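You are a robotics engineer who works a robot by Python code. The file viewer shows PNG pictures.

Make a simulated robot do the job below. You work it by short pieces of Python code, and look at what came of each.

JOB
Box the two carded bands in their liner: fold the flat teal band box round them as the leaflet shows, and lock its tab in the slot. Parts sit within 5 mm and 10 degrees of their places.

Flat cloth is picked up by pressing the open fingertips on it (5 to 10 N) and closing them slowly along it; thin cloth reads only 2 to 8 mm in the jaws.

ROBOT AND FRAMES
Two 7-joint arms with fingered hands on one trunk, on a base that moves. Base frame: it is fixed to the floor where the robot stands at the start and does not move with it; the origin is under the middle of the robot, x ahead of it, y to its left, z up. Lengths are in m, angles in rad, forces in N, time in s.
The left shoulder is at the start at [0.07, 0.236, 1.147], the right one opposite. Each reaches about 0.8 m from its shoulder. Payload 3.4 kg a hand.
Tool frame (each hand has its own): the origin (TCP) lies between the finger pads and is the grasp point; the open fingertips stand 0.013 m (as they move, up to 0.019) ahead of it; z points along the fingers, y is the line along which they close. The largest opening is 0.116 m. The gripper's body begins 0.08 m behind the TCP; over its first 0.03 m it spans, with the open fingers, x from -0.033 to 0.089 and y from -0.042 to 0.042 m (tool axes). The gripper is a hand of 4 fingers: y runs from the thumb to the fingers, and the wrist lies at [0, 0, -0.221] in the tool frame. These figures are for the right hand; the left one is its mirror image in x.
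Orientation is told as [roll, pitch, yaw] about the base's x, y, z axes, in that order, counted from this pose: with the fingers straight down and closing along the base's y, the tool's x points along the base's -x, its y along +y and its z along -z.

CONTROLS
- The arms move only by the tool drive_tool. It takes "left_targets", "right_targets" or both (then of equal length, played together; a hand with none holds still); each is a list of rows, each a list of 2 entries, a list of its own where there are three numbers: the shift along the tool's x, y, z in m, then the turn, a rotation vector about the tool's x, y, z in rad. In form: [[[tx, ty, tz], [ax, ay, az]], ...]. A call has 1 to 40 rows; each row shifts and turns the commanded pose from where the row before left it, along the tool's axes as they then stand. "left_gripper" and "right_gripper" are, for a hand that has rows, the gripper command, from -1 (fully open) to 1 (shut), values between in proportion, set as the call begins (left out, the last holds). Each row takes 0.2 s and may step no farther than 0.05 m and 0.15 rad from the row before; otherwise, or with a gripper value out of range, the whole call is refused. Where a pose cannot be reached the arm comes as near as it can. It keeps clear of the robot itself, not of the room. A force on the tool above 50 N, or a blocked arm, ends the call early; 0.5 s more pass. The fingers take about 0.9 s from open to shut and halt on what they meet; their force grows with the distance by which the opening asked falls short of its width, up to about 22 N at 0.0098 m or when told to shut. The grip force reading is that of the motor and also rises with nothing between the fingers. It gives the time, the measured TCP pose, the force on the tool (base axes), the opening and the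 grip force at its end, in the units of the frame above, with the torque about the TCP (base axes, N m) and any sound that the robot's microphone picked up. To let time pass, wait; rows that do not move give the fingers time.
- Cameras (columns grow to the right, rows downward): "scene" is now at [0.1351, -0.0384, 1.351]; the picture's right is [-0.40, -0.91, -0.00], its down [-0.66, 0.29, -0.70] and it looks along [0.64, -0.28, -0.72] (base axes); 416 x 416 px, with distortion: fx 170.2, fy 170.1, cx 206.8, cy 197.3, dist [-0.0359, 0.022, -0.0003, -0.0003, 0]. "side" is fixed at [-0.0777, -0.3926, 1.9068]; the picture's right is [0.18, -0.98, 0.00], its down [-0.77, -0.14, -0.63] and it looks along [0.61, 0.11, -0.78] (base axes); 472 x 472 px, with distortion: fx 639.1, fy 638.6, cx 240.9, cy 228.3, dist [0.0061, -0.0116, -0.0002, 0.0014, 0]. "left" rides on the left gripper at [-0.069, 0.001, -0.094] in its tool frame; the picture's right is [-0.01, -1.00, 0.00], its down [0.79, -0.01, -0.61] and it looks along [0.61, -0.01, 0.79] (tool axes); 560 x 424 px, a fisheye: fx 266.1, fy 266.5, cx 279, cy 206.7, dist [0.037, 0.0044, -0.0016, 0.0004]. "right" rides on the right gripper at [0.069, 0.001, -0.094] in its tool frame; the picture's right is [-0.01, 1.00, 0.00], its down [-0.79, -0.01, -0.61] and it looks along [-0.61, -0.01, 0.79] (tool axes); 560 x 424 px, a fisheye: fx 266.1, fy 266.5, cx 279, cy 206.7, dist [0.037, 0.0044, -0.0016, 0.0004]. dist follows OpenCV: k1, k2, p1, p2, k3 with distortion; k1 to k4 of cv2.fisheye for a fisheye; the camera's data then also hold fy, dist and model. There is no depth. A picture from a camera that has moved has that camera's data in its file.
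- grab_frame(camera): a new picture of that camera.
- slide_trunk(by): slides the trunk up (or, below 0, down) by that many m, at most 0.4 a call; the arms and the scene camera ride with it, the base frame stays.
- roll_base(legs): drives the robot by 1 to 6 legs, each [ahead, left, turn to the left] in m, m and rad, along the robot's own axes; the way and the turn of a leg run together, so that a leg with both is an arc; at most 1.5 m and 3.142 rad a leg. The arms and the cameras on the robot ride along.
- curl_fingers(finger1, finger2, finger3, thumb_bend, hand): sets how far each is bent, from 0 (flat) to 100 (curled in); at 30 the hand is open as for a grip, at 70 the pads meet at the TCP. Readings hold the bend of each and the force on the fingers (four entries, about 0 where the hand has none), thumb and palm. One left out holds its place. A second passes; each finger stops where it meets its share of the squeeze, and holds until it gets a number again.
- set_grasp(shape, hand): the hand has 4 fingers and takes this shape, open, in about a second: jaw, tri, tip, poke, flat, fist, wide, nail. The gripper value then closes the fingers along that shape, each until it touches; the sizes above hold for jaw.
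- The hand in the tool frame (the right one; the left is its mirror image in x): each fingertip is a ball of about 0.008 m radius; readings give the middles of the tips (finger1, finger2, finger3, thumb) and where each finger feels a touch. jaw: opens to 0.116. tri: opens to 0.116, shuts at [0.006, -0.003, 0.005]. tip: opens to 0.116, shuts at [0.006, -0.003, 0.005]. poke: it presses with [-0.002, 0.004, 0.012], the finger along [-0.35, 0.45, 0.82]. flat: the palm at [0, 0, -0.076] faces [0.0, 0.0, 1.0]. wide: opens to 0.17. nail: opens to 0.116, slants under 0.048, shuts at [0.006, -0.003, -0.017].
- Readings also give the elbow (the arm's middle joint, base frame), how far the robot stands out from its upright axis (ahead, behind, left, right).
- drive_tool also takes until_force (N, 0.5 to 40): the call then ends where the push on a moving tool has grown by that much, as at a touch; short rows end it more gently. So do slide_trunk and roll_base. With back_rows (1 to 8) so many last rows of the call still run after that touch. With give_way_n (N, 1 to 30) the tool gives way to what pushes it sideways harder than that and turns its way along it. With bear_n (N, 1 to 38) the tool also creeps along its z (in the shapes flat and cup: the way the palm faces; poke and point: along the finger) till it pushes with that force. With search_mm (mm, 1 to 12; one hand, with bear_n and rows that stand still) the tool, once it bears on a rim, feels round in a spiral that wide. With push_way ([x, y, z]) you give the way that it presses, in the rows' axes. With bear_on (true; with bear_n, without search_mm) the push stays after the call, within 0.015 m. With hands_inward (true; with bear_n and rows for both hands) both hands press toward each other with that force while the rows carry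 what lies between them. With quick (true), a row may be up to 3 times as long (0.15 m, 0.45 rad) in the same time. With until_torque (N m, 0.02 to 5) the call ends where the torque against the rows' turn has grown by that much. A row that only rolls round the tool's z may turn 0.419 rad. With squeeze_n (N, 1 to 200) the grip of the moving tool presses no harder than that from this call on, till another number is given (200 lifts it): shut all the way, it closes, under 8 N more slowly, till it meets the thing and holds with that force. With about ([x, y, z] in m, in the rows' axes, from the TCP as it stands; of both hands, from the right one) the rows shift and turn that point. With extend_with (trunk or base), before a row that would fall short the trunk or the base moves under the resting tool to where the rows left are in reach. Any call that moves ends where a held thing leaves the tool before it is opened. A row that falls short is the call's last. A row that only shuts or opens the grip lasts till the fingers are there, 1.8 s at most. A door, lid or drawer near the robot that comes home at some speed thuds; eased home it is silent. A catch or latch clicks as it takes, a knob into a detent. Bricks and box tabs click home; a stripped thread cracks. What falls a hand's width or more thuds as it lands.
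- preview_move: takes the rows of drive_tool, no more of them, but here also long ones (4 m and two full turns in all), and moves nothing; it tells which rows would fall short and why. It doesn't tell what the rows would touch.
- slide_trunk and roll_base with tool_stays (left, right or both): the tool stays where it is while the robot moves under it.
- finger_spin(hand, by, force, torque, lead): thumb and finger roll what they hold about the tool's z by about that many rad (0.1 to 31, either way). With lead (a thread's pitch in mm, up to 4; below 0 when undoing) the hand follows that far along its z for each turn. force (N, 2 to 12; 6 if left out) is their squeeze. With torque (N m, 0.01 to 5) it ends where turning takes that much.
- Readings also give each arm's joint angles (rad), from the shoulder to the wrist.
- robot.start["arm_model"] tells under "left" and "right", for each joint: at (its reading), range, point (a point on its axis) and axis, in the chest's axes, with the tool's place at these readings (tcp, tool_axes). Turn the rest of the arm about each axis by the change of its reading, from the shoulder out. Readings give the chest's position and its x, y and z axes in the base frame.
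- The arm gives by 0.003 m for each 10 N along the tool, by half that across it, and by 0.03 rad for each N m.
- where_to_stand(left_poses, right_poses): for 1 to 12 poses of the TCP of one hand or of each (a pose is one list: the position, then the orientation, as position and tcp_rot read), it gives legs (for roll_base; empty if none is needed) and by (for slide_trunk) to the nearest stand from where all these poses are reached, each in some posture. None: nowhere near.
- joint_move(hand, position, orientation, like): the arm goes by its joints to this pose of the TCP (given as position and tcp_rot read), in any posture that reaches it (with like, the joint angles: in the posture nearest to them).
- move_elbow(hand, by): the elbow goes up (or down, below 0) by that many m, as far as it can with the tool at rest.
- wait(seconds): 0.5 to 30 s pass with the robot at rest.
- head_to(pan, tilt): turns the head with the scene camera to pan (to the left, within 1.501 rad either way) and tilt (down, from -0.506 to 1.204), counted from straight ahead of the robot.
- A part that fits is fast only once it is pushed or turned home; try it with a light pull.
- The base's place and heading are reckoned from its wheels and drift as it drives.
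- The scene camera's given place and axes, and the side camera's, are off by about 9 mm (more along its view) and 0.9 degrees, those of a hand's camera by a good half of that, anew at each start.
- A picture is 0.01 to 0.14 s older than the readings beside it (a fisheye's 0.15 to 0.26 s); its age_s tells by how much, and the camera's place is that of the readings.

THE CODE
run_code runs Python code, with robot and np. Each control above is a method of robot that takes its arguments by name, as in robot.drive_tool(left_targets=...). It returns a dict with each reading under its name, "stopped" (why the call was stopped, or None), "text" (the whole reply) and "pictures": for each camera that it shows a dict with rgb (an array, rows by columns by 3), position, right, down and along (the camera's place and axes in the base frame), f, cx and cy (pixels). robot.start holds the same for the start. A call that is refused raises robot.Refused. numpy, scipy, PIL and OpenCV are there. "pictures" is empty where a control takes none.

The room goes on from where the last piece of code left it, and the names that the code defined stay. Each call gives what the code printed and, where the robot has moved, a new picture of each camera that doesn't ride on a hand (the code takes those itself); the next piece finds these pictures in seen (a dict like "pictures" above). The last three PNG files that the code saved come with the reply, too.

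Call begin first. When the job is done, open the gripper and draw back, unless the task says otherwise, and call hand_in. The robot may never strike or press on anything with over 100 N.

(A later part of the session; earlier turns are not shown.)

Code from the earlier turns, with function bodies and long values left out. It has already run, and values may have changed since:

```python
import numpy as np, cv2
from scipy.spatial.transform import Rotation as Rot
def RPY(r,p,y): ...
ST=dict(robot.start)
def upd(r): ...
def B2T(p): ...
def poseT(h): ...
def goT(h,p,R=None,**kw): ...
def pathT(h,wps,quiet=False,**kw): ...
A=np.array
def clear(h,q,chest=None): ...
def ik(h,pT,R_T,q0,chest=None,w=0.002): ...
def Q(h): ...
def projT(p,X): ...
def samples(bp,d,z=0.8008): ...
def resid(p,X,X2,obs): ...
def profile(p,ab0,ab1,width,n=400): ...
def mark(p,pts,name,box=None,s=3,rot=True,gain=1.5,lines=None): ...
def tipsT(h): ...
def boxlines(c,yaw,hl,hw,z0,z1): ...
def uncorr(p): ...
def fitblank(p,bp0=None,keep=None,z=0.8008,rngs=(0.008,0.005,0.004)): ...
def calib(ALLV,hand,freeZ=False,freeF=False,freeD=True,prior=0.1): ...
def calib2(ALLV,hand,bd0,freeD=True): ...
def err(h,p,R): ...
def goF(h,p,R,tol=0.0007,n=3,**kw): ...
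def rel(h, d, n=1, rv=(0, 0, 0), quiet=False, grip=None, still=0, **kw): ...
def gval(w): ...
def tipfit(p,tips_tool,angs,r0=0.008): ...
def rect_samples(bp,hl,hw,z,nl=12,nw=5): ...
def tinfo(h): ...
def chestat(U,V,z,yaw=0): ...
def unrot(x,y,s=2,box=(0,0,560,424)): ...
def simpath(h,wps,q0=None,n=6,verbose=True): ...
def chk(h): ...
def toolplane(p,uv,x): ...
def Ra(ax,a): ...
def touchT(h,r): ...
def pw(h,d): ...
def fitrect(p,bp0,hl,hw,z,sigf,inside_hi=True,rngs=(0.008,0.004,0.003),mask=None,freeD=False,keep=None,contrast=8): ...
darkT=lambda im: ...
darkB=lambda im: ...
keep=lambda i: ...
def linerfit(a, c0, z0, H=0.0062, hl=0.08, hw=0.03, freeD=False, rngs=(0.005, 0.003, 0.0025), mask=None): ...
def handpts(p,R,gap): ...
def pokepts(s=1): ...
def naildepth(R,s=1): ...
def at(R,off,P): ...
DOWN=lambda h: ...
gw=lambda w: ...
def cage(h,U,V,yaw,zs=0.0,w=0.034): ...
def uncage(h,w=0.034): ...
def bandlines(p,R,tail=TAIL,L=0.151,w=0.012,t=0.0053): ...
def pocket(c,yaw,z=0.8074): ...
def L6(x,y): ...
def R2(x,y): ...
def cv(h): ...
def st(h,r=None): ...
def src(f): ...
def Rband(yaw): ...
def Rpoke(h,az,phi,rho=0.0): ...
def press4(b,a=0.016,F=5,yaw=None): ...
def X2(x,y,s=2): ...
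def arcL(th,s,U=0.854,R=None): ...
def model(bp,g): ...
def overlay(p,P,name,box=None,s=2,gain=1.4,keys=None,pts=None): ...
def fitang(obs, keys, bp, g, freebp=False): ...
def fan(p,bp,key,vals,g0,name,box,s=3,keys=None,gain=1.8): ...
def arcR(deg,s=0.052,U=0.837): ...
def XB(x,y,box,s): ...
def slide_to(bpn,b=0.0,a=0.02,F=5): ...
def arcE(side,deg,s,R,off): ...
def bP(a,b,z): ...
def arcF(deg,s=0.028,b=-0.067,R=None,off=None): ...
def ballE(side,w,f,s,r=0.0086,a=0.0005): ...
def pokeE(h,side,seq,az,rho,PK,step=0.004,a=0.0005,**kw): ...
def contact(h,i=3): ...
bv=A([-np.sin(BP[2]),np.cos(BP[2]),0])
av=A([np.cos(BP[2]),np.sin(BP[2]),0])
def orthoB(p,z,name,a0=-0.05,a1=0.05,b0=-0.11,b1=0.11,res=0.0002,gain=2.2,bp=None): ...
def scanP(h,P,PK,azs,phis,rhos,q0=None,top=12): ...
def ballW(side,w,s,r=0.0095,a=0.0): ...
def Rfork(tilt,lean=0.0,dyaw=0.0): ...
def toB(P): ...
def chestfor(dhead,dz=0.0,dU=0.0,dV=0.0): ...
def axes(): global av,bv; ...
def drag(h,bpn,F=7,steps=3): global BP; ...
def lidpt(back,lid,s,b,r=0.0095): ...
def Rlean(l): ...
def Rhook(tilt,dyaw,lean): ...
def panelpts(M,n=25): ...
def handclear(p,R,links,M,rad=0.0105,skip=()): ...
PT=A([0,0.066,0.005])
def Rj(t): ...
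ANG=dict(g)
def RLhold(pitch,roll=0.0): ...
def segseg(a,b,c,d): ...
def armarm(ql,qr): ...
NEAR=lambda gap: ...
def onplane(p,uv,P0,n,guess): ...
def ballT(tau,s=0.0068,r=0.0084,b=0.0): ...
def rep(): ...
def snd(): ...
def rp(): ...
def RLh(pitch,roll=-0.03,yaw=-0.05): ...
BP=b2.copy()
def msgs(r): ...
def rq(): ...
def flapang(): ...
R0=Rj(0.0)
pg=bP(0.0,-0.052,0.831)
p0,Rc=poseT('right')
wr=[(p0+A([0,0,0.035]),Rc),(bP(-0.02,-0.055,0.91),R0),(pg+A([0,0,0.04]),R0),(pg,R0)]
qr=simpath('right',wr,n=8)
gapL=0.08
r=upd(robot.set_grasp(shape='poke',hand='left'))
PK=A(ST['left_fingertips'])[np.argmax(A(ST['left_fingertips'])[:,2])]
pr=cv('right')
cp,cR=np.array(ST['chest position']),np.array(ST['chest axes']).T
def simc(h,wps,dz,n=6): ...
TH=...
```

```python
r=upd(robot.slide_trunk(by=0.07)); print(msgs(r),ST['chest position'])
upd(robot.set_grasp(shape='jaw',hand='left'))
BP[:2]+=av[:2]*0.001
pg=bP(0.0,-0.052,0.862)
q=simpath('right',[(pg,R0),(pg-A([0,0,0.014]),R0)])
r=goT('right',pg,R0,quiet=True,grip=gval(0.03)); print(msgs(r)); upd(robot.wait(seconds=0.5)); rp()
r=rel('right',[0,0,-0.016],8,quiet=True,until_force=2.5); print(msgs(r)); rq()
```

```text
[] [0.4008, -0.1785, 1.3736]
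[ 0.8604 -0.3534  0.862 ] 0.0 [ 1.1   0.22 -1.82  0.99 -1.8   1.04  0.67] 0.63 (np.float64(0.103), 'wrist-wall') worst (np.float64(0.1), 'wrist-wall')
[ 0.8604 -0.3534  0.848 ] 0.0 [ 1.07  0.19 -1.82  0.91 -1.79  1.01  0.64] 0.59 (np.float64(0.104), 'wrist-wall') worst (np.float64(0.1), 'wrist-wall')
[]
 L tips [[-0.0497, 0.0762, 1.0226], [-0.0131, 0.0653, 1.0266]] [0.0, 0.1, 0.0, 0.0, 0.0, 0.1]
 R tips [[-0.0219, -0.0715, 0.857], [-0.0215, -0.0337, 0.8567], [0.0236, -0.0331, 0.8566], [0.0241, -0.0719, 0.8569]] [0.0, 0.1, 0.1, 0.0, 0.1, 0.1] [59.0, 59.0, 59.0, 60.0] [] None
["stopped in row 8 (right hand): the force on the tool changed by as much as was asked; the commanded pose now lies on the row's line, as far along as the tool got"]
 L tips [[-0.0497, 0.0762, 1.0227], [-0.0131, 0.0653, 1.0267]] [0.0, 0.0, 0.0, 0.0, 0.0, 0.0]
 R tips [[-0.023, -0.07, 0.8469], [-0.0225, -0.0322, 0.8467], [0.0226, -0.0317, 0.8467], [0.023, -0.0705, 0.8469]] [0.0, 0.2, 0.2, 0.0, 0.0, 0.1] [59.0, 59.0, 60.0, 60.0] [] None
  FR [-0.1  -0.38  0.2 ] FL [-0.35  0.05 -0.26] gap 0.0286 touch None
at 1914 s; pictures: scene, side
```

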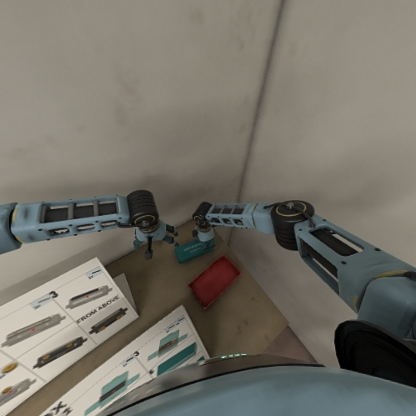

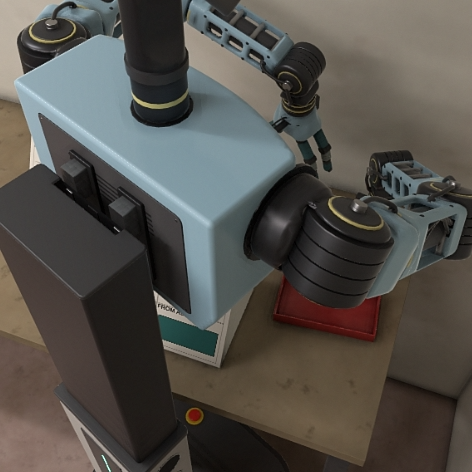

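```python
for i in range(4):
    r=rel('right',[0,0,-0.001],1,quiet=True,still=2); F=B2T(A(r['right_mean force']))[2]; print(msgs(r),round(F,2))
    if F>3: break
rq()
gapL=0.08; TH=A([0.0,-(gapL/2+0.008),0.005]); RLp=RLh(0.0,0.35,-0.02)
p1=at(RLp,TH,bP(0,0.104,0.821))
pL,RL=poseT('left')
wl=[(A([p1[0],p1[1]+0.01,0.95]),RLp),(p1+A([0,0,0.04]),RLp)]
q=simpath('left',wl+[(p1,RLp)]); print(armarm(q,Q('right')))
r=pathT('left',wl,quiet=True,grip=gval(gapL)); print(msgs(r)); upd(robot.wait(seconds=0.5))
print(toB(tipsT('left')).round(4),clear('left',Q('left')),armarm(Q('left'),Q('right')))
pl=cv('left'); overlay(pl,model(BP,ANG),'l.png',s=2,gain=1.8,keys=['lid','wl'])
```

```text
[] 1.81
[] 4.67
 L tips [[-0.0498, 0.0763, 1.0225], [-0.0133, 0.0654, 1.0266]] [0.1, 0.1, 0.1, 0.0, 0.0, 0.1]
 R tips [[-0.0233, -0.0694, 0.8456], [-0.023, -0.0313, 0.845], [0.0227, -0.0307, 0.8458], [0.0238, -0.069, 0.845]] [0.7, 0.8, 3.0, 0.1, 0.0, 0.0] [59.0, 60.0, 59.0, 59.0] [] None
  FR [-0.    0.7   4.35] FL [0.02 0.02 0.  ] gap 0.0308 touch [[0.0164, 0.0245, 0.013], [-0.0189, 0.0252, 0.0138], [-0.0199, -0.0255, 0.0145], None]
[ 0.8752 -0.2318  0.95  ] 0.0 [ 1.21  0.5  -1.77  1.52 -1.78  0.86  2.81] 0.19 (np.float64(0.066), 'wrist-wall') worst (np.float64(0.066), 'wrist-wall')
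[ 0.8752 -0.2418  0.8822] 0.0 [ 1.08  0.37 -1.79  1.27 -1.78  0.75  2.7 ] 0.3 (np.float64(0.048), 'fore-leaflet') worst (np.float64(0.048), 'fore-leaflet')
[ 0.8752 -0.2418  0.8422] 0.0 [ 1.    0.29 -1.79  1.09 -1.74  0.69  2.6 ] 0.41 (np.float64(0.032), 'fore-leaflet') worst (np.float64(0.032), 'fore-leaflet')
[(np.float64(0.051), 'fing', 'fing'), (np.float64(0.058), 'neck', 'neck'), (np.float64(0.059), 'wrist', 'wrist')]
[]
[[-0.02    0.0154  0.8944]
 [ 0.0188  0.0142  0.894 ]
 [ 0.0195  0.1048  0.8619]
 [-0.0165  0.1054  0.8618]] (np.float64(0.046), 'fore-leaflet') [(np.float64(0.052), 'fing', 'neck'), (np.float64(0.053), 'fing', 'fing'), (np.float64(0.06), 'neck', 'neck')]
at 1920 s; pictures: scene, side, l.png
```

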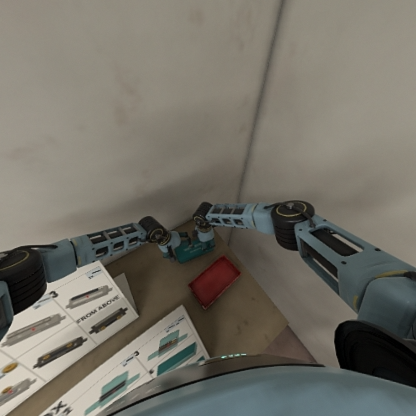

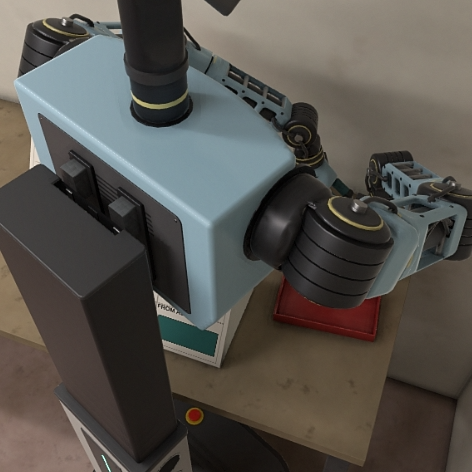

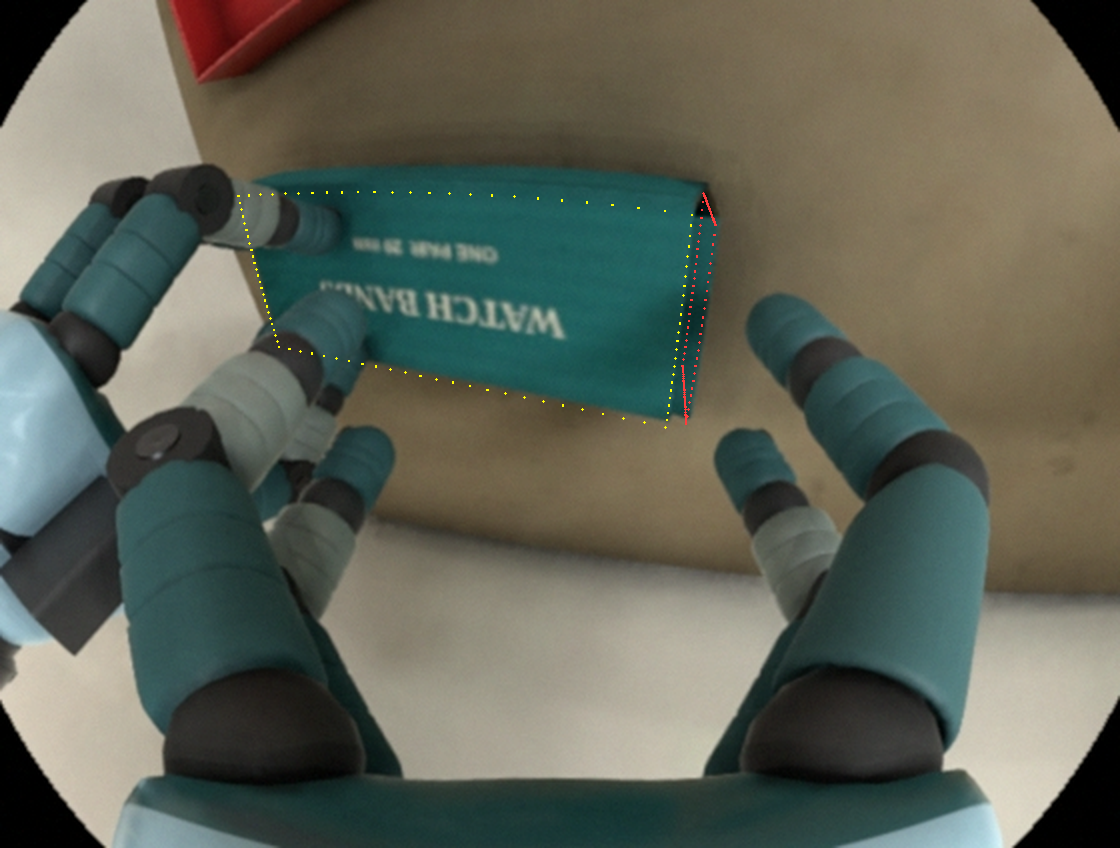

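```python
def lq():
    upd(robot.wait(seconds=0.5)); print(' L',toB(tipsT('left')).round(4).tolist(),ST['left_finger forces'],'FL',(B2T(A(ST['left_mean force']))@A([av,bv,[0,0,1]]).T).round(2),'FR',(B2T(A(ST['right_mean force']))@A([av,bv,[0,0,1]]).T).round(2),snd())
r=rel('left',A([0,0,-0.041])-bv*0.003,4,quiet=True,until_force=3); print(msgs(r)); lq(); print(clear('left',Q('left')))
for d in (0.008,0.004):
    r=rel('left',-bv*d,2,quiet=True,still=1); print(msgs(r)); lq()
pl=cv('left'); overlay(pl,model(BP,ANG),'l.png',box=(280,80,500,280),s=5,gain=2.2,keys=['lid'])
```

```text
[]
 L [[-0.0228, 0.0099, 0.8534], [0.016, 0.0087, 0.853], [0.0167, 0.0993, 0.8209], [-0.0193, 0.0999, 0.8208]] [0.0, 0.0, 0.0, 0.0, 0.0, 0.0] FL [-0.28 -0.02  0.18] FR [0.83 0.44 3.98] []
(np.float64(0.033), 'fore-leaflet')
[]
 L [[-0.0215, 0.0024, 0.8526], [0.0173, 0.0013, 0.8522], [0.019, 0.092, 0.8205], [-0.018, 0.0925, 0.82]] [0.1, 0.0, 0.0, 0.1, 0.0, 0.1] FL [ 0.29  0.31 -0.4 ] FR [0.36 0.17 4.4 ] []
[]
 L [[-0.0202, -0.0007, 0.8535], [0.0186, -0.0019, 0.8532], [0.019, 0.0887, 0.8211], [-0.0173, 0.0888, 0.8204]] [0.1, 0.1, 0.9, 0.0, 0.2, 0.0] FL [0.06 1.27 0.81] FR [-0.48 -0.53  3.98] []
at 1927 s; pictures: scene, side, l.png
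```

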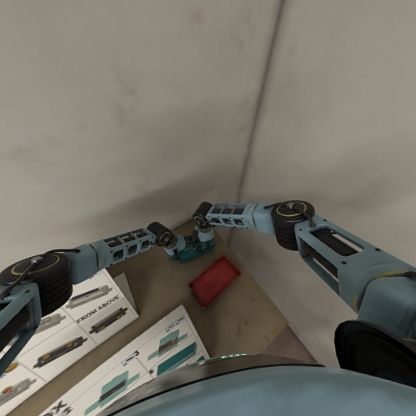

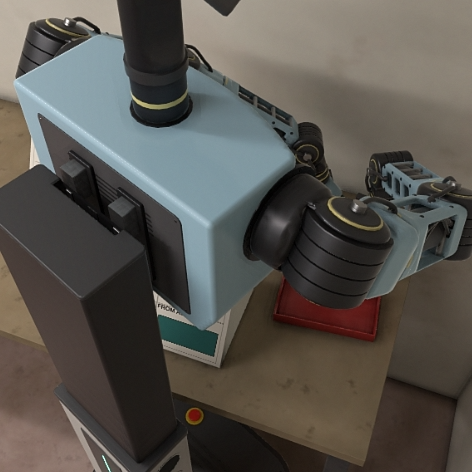

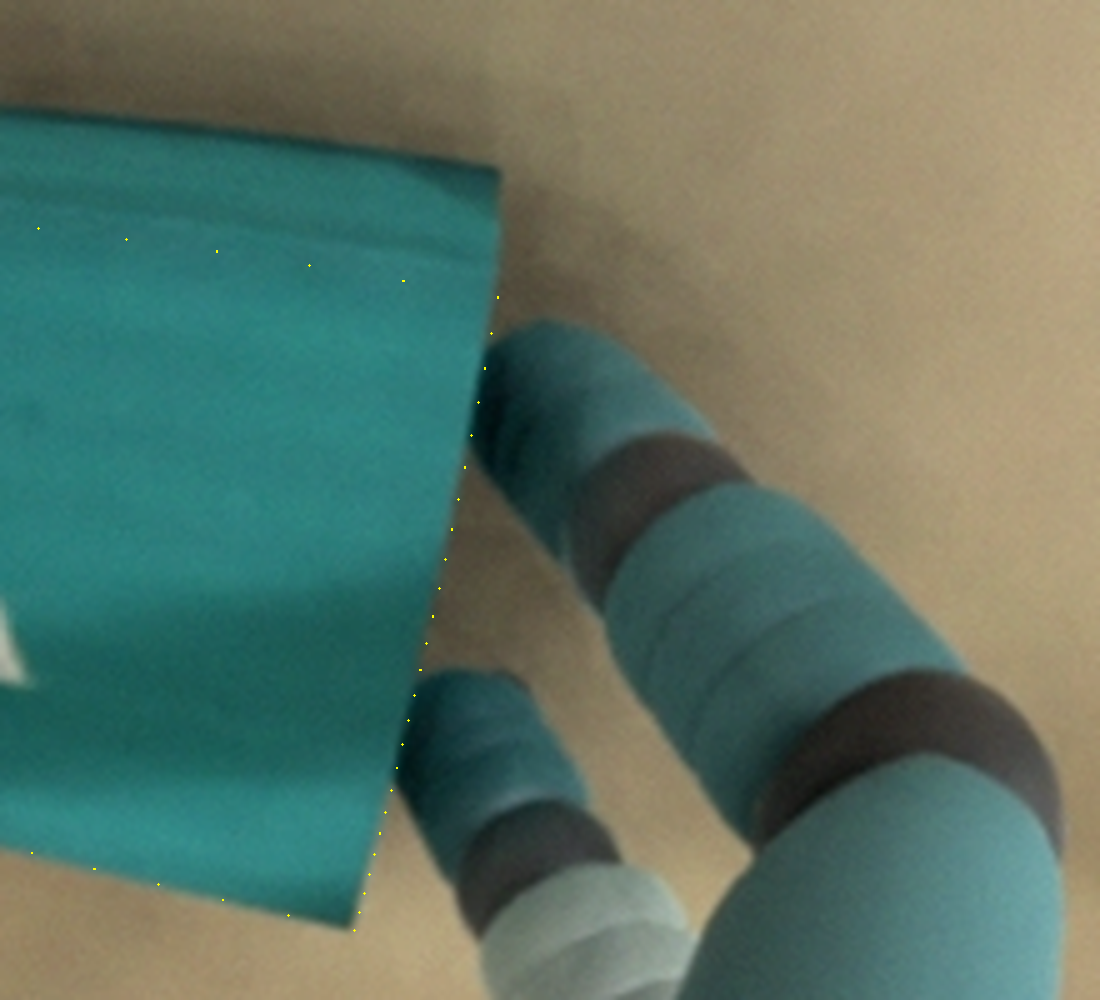

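```python
r=rel('left',-bv*0.003,2,quiet=True,still=1); print(msgs(r)); lq()
upd(robot.wait(seconds=3)); lq()
pl=cv('left'); overlay(pl,model(BP,ANG),'l0.png',box=(280,80,500,280),s=5,gain=2.2,keys=['lid'])
r=rel('left',bv*0.012,6,quiet=True,still=1); print(msgs(r)); lq()
r=rel('left',A([0,0,0.04])+bv*0.012,3,quiet=True); print(msgs(r)); lq()
pl=cv('left'); overlay(pl,None,'l.png',box=(280,60,440,240),s=6,gain=2.2)
```

```text
[]
 L [[-0.021, -0.0047, 0.8528], [0.0178, -0.0059, 0.8524], [0.0187, 0.0845, 0.8202], [-0.018, 0.0851, 0.8197]] [0.0, 0.1, 0.9, 0.0, 0.2, 0.1] FL [0.53 0.77 0.53] FR [ 0.07 -0.34  4.03] []
 L [[-0.021, -0.0049, 0.8528], [0.0177, -0.0061, 0.8525], [0.0187, 0.0843, 0.8202], [-0.018, 0.0848, 0.8197]] [0.0, 0.0, 0.8, 0.0, 0.2, 0.1] FL [0.38 0.76 0.29] FR [-0.16 -0.2   4.88] []
[]
 L [[-0.021, 0.0078, 0.8536], [0.0177, 0.0066, 0.8532], [0.0186, 0.0969, 0.8206], [-0.018, 0.0974, 0.8202]] [0.0, 0.0, 0.0, 0.0, 0.0, 0.0] FL [-0.01 -0.09 -0.03] FR [ 0.27 -0.1   4.87] []
[]
 L [[-0.0194, 0.0211, 0.8944], [0.0194, 0.0199, 0.894], [0.0203, 0.1102, 0.8614], [-0.0164, 0.1107, 0.861]] [0.0, 0.0, 0.0, 0.0, 0.0, 0.0] FL [ 0.2  -0.31 -0.19] FR [ 0.71 -0.19  4.94] []
at 1937 s; pictures: scene, side, l0.png, l.png
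```

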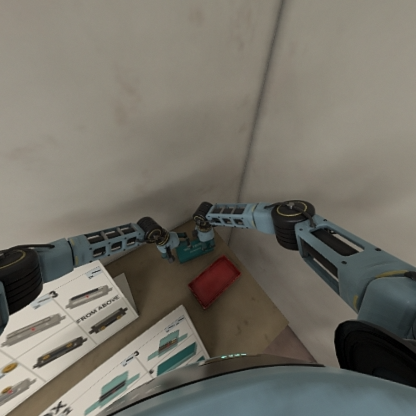

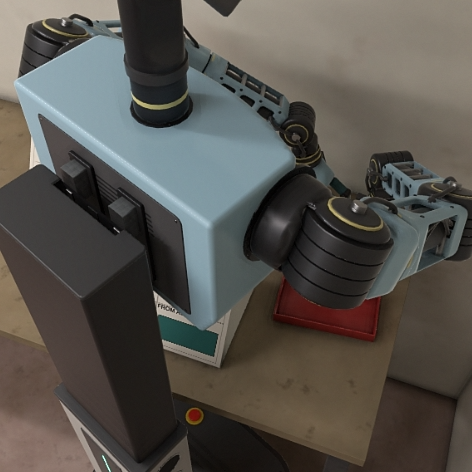

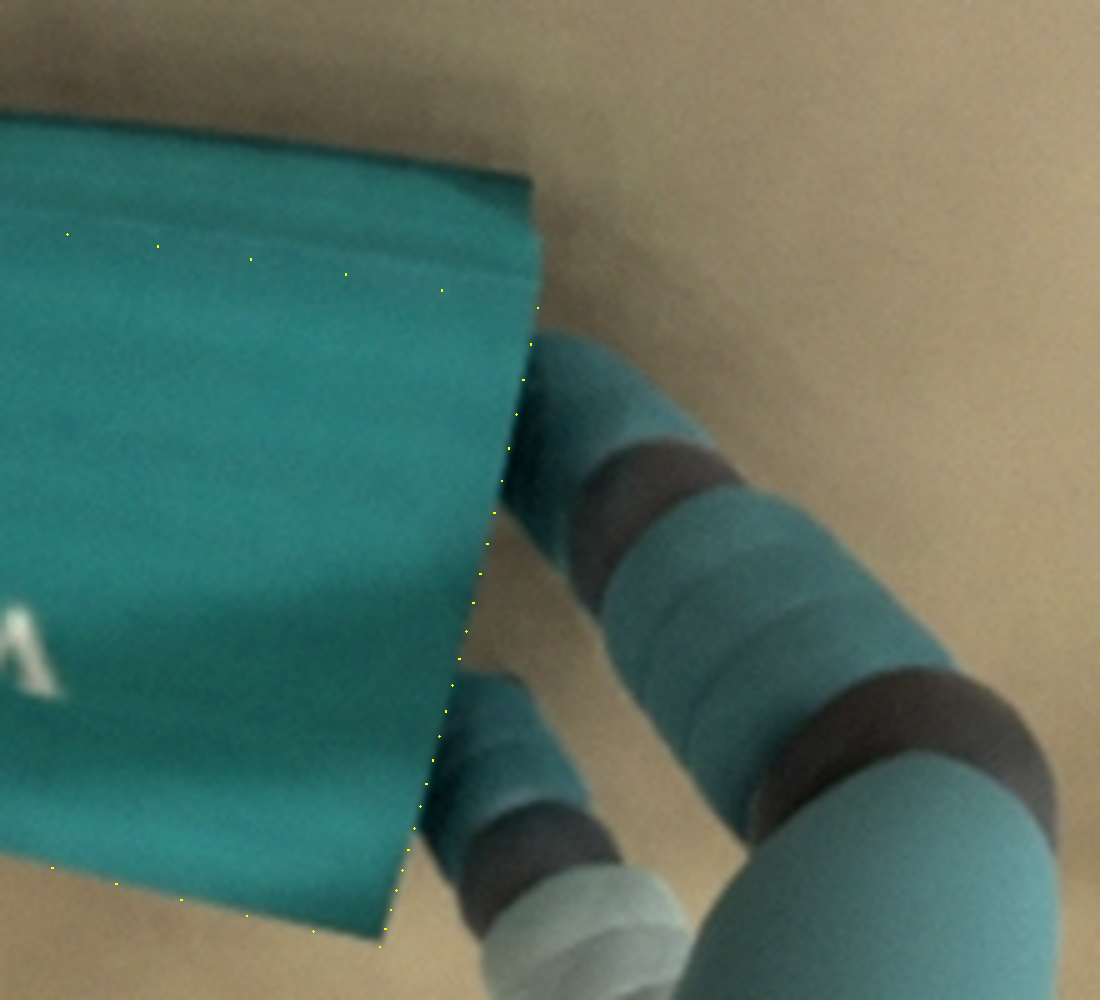

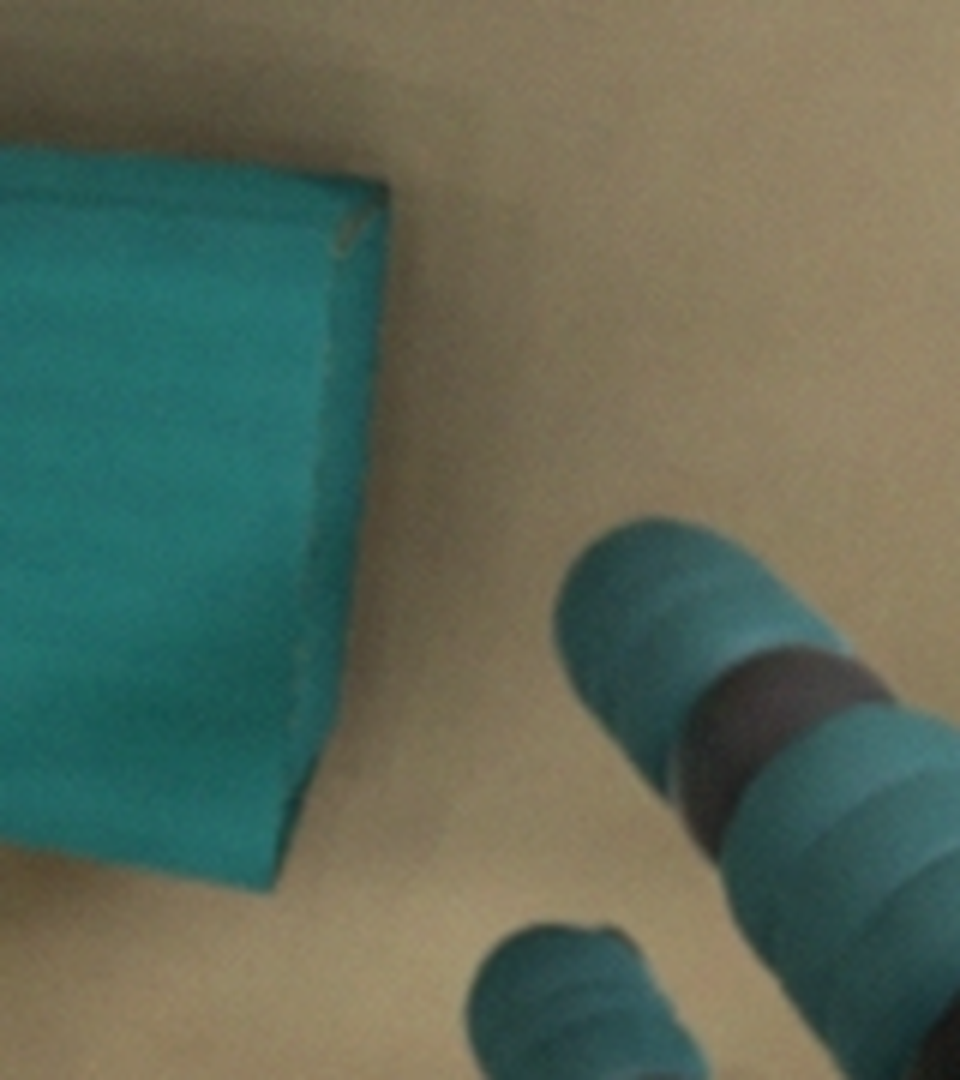

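```python
r=rel('right',[0,0,0.035],3,quiet=True); print(msgs(r))
r=rel('right',-bv*0.06-av*0.03,3,quiet=True,grip=-1); print(msgs(r))
r=rel('left',A([0,0,0.03])-av*0.03,2,quiet=True); print(msgs(r)); upd(robot.wait(seconds=1)); print(snd())
print(clear('left',Q('left')))
pr=cv('right'); pl=cv('left')
uv=np.array(projT(pr,bP(0,-0.082,0.818)[None]))[0]; u,v=int(uv[0]),int(uv[1]); bxr=(u-90,max(0,v-60),u+90,v+80)
uv=np.array(projT(pl,bP(0,0.082,0.818)[None]))[0]; u,v=int(uv[0]),int(uv[1]); bxl=(u-70,max(0,v-80),u+50,v+80)
print(bxr,bxl)
overlay(pr,None,'r.png',box=bxr,s=6,gain=2.2)
overlay(pl,None,'l.png',box=bxl,s=6,gain=2.6)
```

```text
[]
[]
[]
[]
(np.float64(0.065), 'fore-leaflet')
(146, 119, 326, 259) (268, 88, 388, 248)
at 1943 s; pictures: scene, side, r.png, l.png
```

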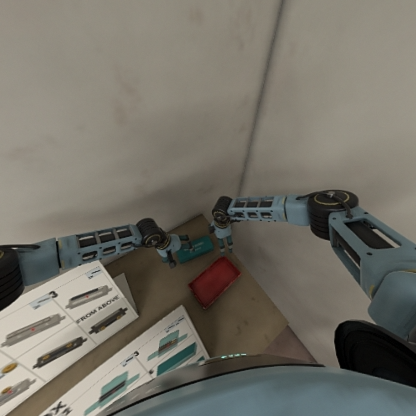

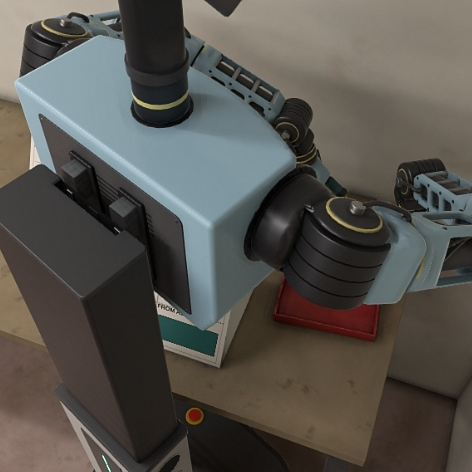

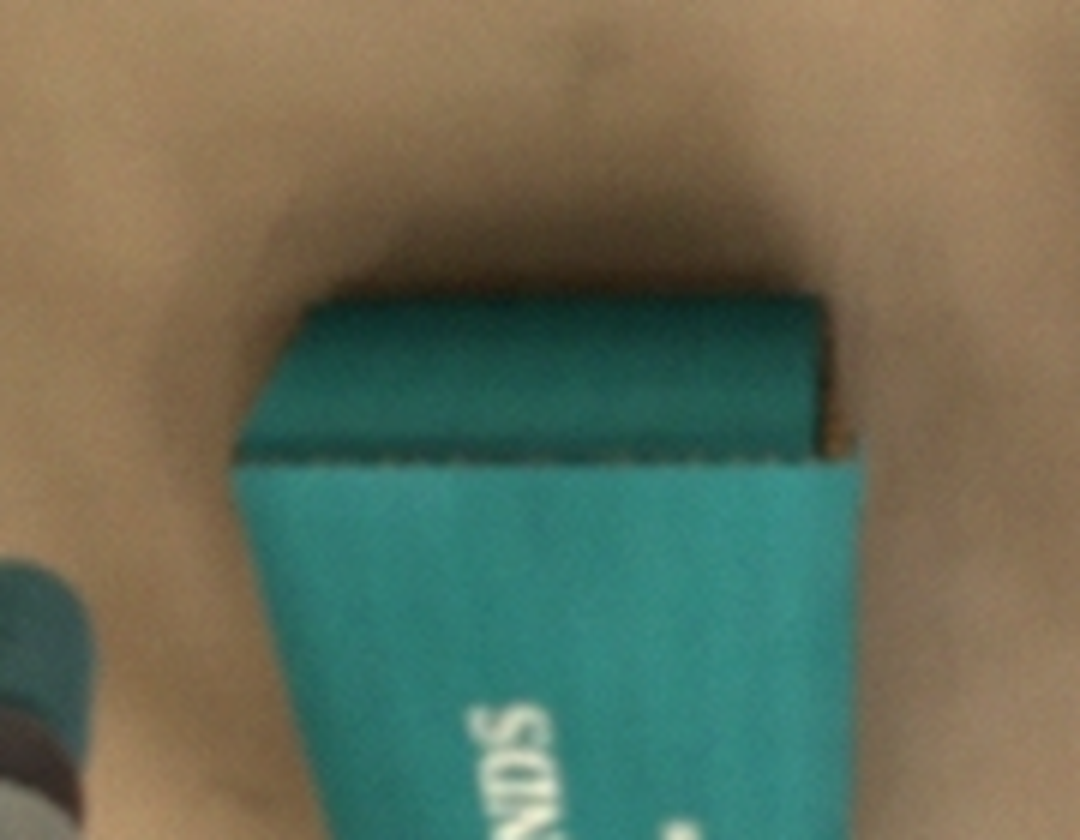

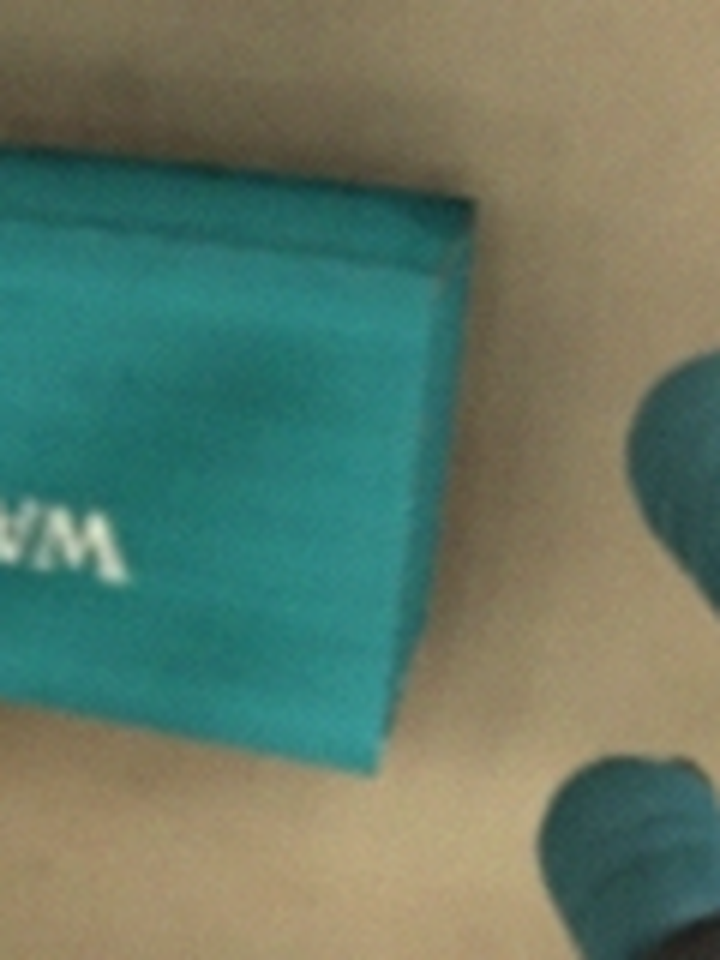

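```python
print('PT',PT)
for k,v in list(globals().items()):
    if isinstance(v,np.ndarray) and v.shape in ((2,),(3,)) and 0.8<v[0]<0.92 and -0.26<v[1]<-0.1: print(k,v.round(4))
obs=[(pr,XB(822,297,bxr,6),'wr',0),(pr,XB(312,302,bxr,6),'wr',3),(pr,XB(232,467,bxr,6),'lid',0),(pr,XB(862,467,bxr,6),'lid',1),
 (pl,XB(478,200,bxl,6),'front',3),(pl,XB(378,775,bxl,6),'lid',3),(pl,XB(438,275,bxl,6),'lid',2)]
b3,g3=fitang(obs,['back'],BP,ANG,freebp=True)
print(poseT('left')[0],poseT('right')[0])
```

```text
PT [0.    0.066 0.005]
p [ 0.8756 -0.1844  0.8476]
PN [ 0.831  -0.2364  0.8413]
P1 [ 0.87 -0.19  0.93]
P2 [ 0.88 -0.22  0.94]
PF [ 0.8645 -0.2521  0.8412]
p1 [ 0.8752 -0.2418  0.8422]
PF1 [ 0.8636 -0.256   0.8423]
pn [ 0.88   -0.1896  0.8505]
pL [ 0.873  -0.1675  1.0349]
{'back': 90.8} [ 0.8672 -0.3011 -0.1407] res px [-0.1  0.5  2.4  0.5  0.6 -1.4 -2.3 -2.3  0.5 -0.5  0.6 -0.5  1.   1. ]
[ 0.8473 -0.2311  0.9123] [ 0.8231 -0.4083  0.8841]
at 1943 s; pictures: none, as the robot has not moved
```

```python
BP=b3.copy(); axes()
pL,RL=poseT('left')
RLu=RLh(0.0,0.1,-0.1)
wl=[(pL+A([0,0,0.06]),RL),(A([0.85,-0.17,1.06]),RLu)]
simpath('left',wl)
r=pathT('left',wl,quiet=True,grip=-1); print(msgs(r))
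r=rel('right',[0,0,0.07],3,quiet=True); print(msgs(r))
r=upd(robot.slide_trunk(by=-0.05)); print(msgs(r),ST['chest position'],clear('left',Q('left')),poseT('left')[0],poseT('right')[0])
gapR=0.08; THR=A([0.0,-(gapR/2+0.008),0.005])
def pushpose(bp,db=0.0,z=0.816):
    c,s=np.cos(bp[2]),np.sin(bp[2]); a_=A([c,s,0]); b_=A([-s,c,0])
    R=Ra(a_,0.42)@RPY(0,0,bp[2]); P=A([bp[0],bp[1],z])+b_*(-0.0895-db)
    return at(R,THR,P),R
pp,Rp=pushpose(BP,0.012)
print('tips',toB(A([pp+Rp@A([sx*0.019,sy*(gapR/2+0.008),0.005]) for sx in (1,-1) for sy in (1,-1)])).round(3).tolist())
way=[A([0.870,-0.275,-0.07]),A([0.870,-0.245,0.0]),A([0.869,-0.21,0.0])]
q=simpath('right',[(pp+A([0,0,0.05]),Rp),(pp,Rp)]+[pushpose(b) for b in way],n=8); print(armarm(Q('left'),q))
```

```text
[ 0.8473 -0.2311  0.9723] 0.0 [ 1.24  0.55 -1.77  1.68 -1.84  0.9   2.95] 0.06 (np.float64(0.093), 'wrist-wall') worst (np.float64(0.07), 'fore-leaflet')
[ 0.85 -0.17  1.06] 0.0 [ 1.47  0.64 -1.75  1.89 -1.72  1.27  2.95] 0.05 (np.float64(0.098), 'wrist-wall') worst (np.float64(0.07), 'fore-leaflet')
[]
[]
[] [0.4009, -0.1802, 1.324] (np.float64(0.1), 'wrist-wall') [ 0.8484 -0.1714  1.0096] [ 0.8236 -0.4096  0.9033]
tips [[-0.019, -0.014, 0.855], [-0.019, -0.101, 0.816], [0.019, -0.014, 0.855], [0.019, -0.102, 0.816]]
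[ 0.8588 -0.3602  0.8901] 0.0 [ 1.11  0.54 -1.6   1.23 -1.45  1.01  1.92] 0.95 (np.float64(0.125), 'wrist-wall') worst (np.float64(0.113), 'wrist-wall')
[ 0.8588 -0.3602  0.8401] 0.0 [ 1.02  0.45 -1.6   1.04 -1.43  0.95  1.8 ] 0.85 (np.float64(0.096), 'neck-table') worst (np.float64(0.096), 'neck-table')
[ 0.8667 -0.3226  0.8401] 0.0 [ 1.03  0.35 -1.61  0.99 -1.44  0.97  1.79] 0.75 (np.float64(0.096), 'neck-table') worst (np.float64(0.096), 'neck-table')
[ 0.87   -0.2927  0.8401] 0.0 [ 1.03  0.26 -1.62  0.94 -1.45  0.99  1.76] 0.66 (np.float64(0.096), 'neck-table') worst (np.float64(0.096), 'neck-table')
[ 0.869  -0.2577  0.8401] 0.0 [ 1.03  0.21 -1.64  0.96 -1.48  0.97  1.84] 0.61 (np.float64(0.096), 'neck-table') worst (np.float64(0.096), 'neck-table')
[(np.float64(0.078), 'fing', 'wrist'), (np.float64(0.087), 'fing', 'neck'), (np.float64(0.089), 'neck', 'wrist')]
at 1947 s; pictures: scene, side
```

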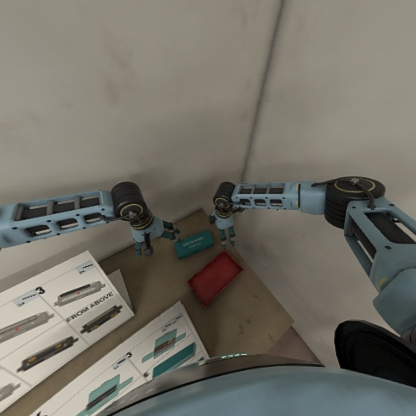

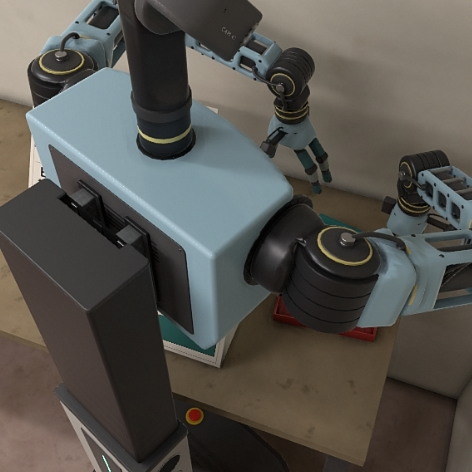

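```python
r=pathT('right',[(pp+A([0,0,0.06]),Rp)],quiet=True,grip=gval(gapR)); print(msgs(r))
upd(robot.wait(seconds=0.5))
r=goT('right',pp,Rp,quiet=True,until_force=3); print(msgs(r)); upd(robot.wait(seconds=0.5))
print(toB(tipsT('right')).round(4).tolist(),ST['right_finger forces'])
if not r['stopped']:
    r=pathT('right',[pushpose(BP)]+[pushpose(way[0])],quiet=True,step=0.004,until_force=4); print(msgs(r)); rq()
pr=cv('right'); overlay(pr,model(way[0],ANG),'r.png',s=2,gain=1.8,keys=['lid','wr','front'])
```

```text
[]
[]
[[-0.0205, -0.0112, 0.8544], [0.0175, -0.0121, 0.8549], [0.017, -0.1001, 0.8166], [-0.0203, -0.0996, 0.8157]] [0.0, 0.1, 0.0, 0.0, 0.0, 0.0]
[]
 L tips [[-0.062, 0.0639, 1.0102], [-0.0245, 0.0587, 1.01]] [0.0, 0.0, 0.0, 0.1, 0.0, 0.0]
 R tips [[-0.017, 0.0218, 0.8557], [0.021, 0.0235, 0.8559], [0.0266, -0.064, 0.8167], [-0.0112, -0.0664, 0.817]] [0.0, 0.0, 0.7, 0.0, 0.1, 0.0] [42.0, 42.0, 42.0, 42.0] [] None
  FR [ 0.22 -0.81 -0.36] FL [-0.08 -0.05 -0.07] gap 0.0807 touch [None, None, [-0.0194, -0.0418, 0.0089], None]
at 1957 s; pictures: scene, side, r.png
```

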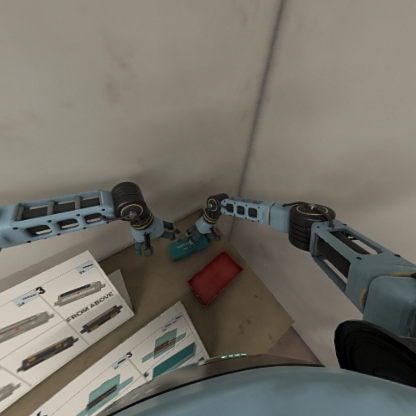

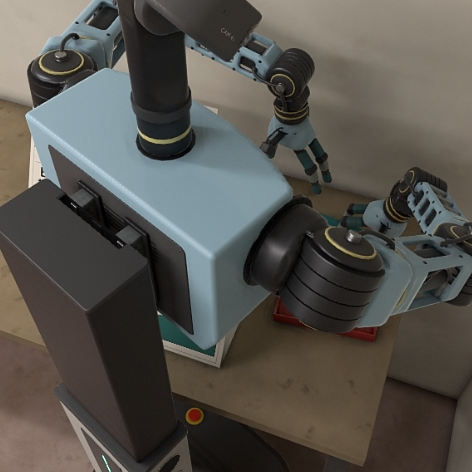

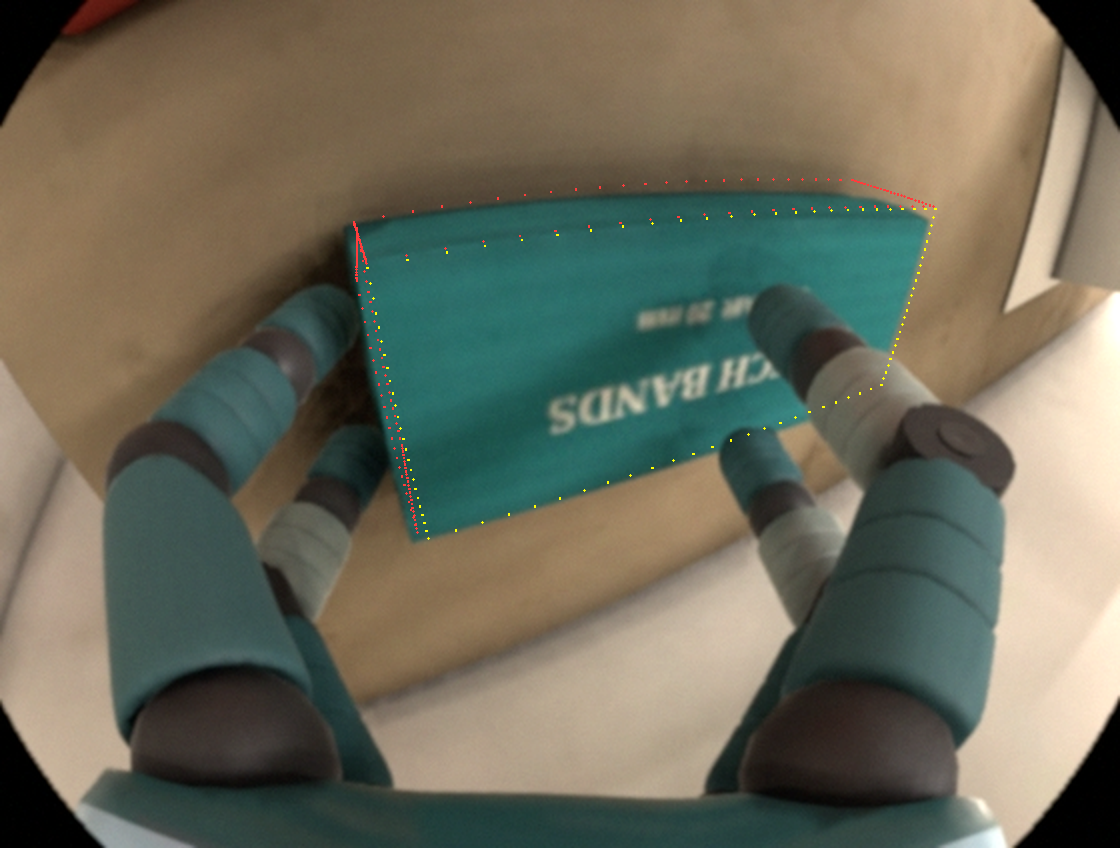

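```python
r=pathT('right',[pushpose(b) for b in way[1:]],quiet=True,step=0.004,until_force=4); print(msgs(r)); rq()
BP=way[-1].copy(); BP[1]-=0.003; axes()
r=rel('right',-bv*0.014,4,quiet=True,still=1); print(msgs(r))
r=rel('right',A([0,0,0.05])-bv*0.03,3,quiet=True); print(msgs(r)); upd(robot.wait(seconds=1)); print(snd())
pr=cv('right'); pl=cv('left')
overlay(pr,model(BP,ANG),'r.png',s=2,gain=1.8,keys=['lid'])
overlay(pl,model(BP,ANG),'l.png',s=2,gain=1.8,keys=['lid'])
```

```text
[]
 L tips [[-0.0619, 0.0641, 1.0103], [-0.0245, 0.0589, 1.0101]] [0.0, 0.0, 0.0, 0.0, 0.0, 0.0]
 R tips [[-0.0295, 0.0877, 0.8552], [0.0083, 0.0921, 0.8559], [0.0204, 0.0053, 0.8166], [-0.0169, 0.0002, 0.8164]] [0.1, 0.0, 0.6, 0.1, 0.1, 0.1] [42.0, 42.0, 42.0, 42.0] [] None
  FR [ 0.12 -0.14  0.35] FL [-0.3   0.13 -0.16] gap 0.08 touch [None, None, [-0.0191, -0.0425, 0.0078], None]
[]
[]
[]
at 1967 s; pictures: scene, side, r.png, l.png
```

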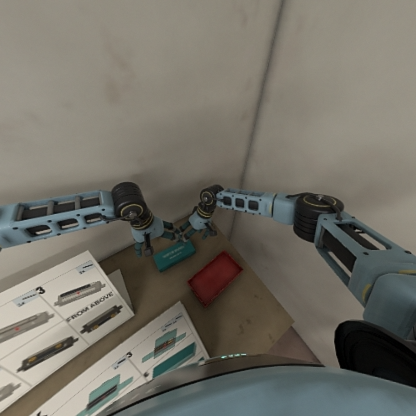

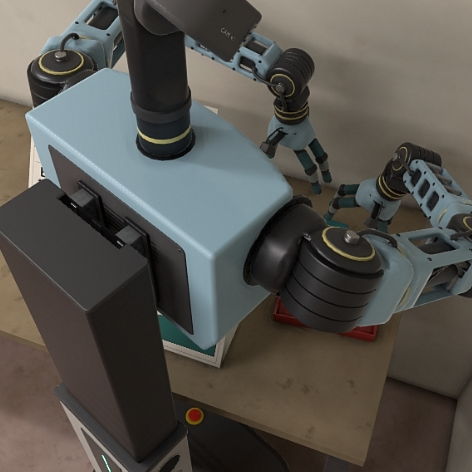

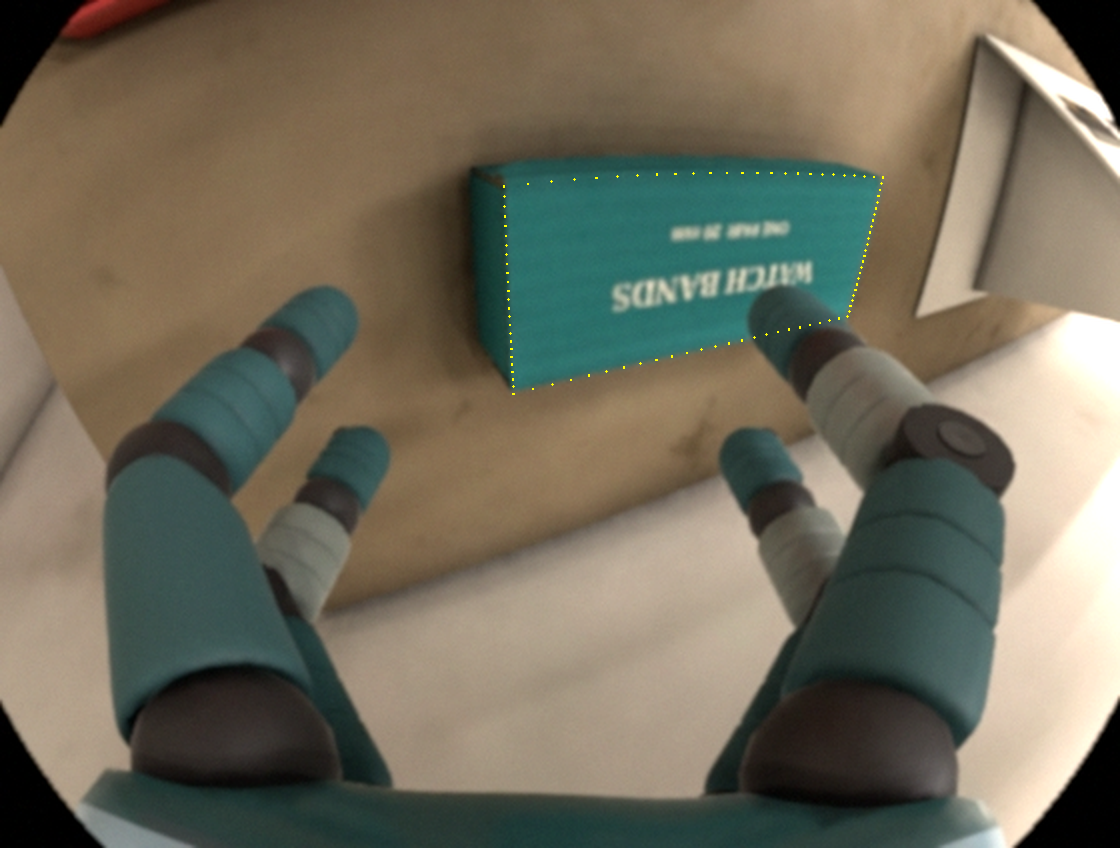

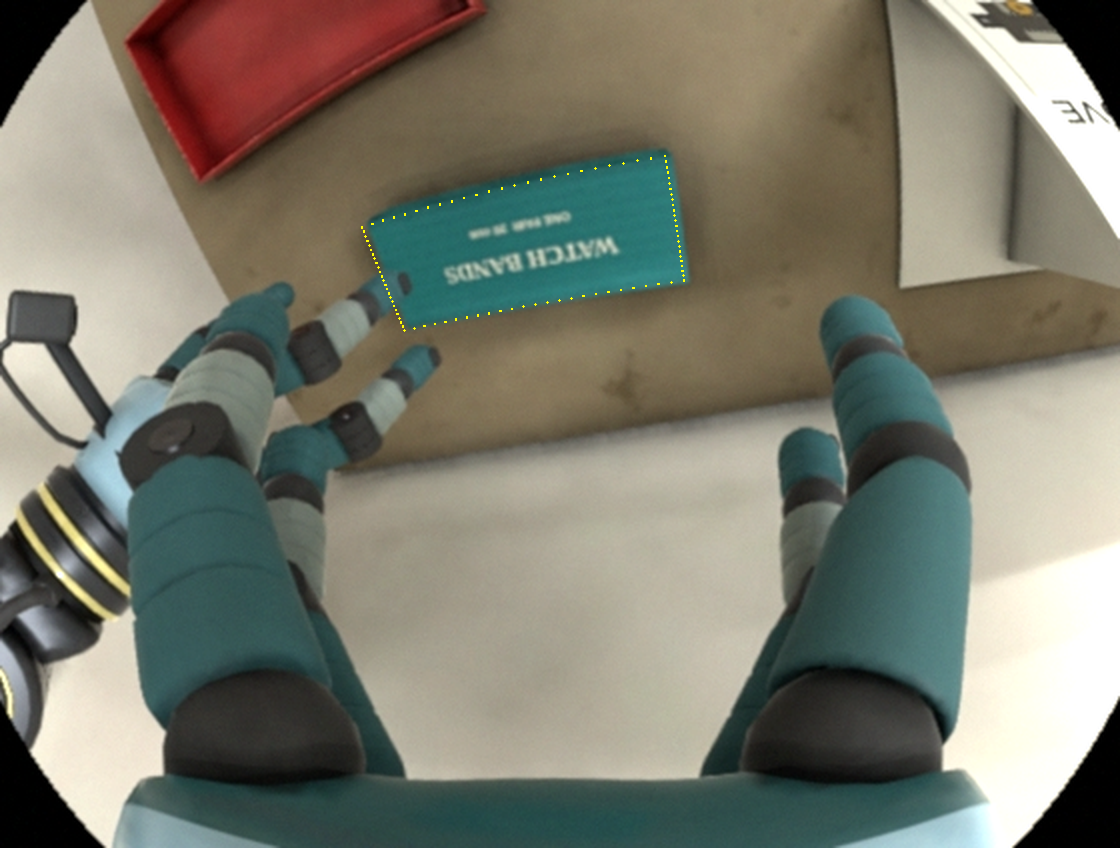

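```python
upd(robot.wait(seconds=20)); print(snd())
az,tl=0.85,0.8
yaw=BP[2]+az; fw=A([np.cos(yaw),np.sin(yaw),0]); lf=A([-np.sin(yaw),np.cos(yaw),0])
Rv=Ra(lf,-tl)@RPY(0,0,yaw); pv=bP(-0.034,0,0.876)-fw*0.02
p0,Rc=poseT('right')
wps=[(p0+A([-0.02,-0.01,0.02]),Rc),(pv+A([0,-0.02,0.035]),Rv),(pv,Rv)]
q=simpath('right',wps,n=10); aa=armarm(Q('left'),q); print(aa,'cam',(pv+Rv@A([0.069,0,-0.094])).round(3))
if aa[0][0]>0.05 and clear('right',q)[0]>0.04:
    r=pathT('right',wps,quiet=True,grip=-1); print(msgs(r)); upd(robot.wait(seconds=0.5))
    pr=cv('right')
    uv=np.array(projT(pr,bP(-0.034,0,0.818)[None]))[0]; u,v=int(uv[0]),int(uv[1]); bx=(max(0,u-200),max(0,v-100),min(560,u+120),min(424,v+100))
    overlay(pr,None,'r.png',box=bx,s=4,gain=2.4)
```

```text
[]
[ 0.8483 -0.3106  0.9104] 0.0 [ 1.13  0.49 -1.59  1.33 -1.5   1.07  1.94] 0.9 (np.float64(0.119), 'wrist-wall') worst (np.float64(0.102), 'wrist-wall')
[ 0.8218 -0.248   0.911 ] 0.0 [ 0.96  0.74 -1.7   1.8  -2.21  0.38  1.62] 0.65 (np.float64(0.109), 'cam-table') worst (np.float64(0.102), 'wrist-wall')
[ 0.8218 -0.228   0.876 ] 0.0 [ 0.87  0.64 -1.68  1.69 -2.31  0.35  1.65] 0.56 (np.float64(0.074), 'cam-table') worst (np.float64(0.074), 'cam-table')
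[(np.float64(0.089), 'fing', 'neck'), (np.float64(0.094), 'fing', 'fing'), (np.float64(0.136), 'neck', 'neck')] cam [ 0.746 -0.315  0.892]
[]
at 1991 s; pictures: scene, side, r.png
```

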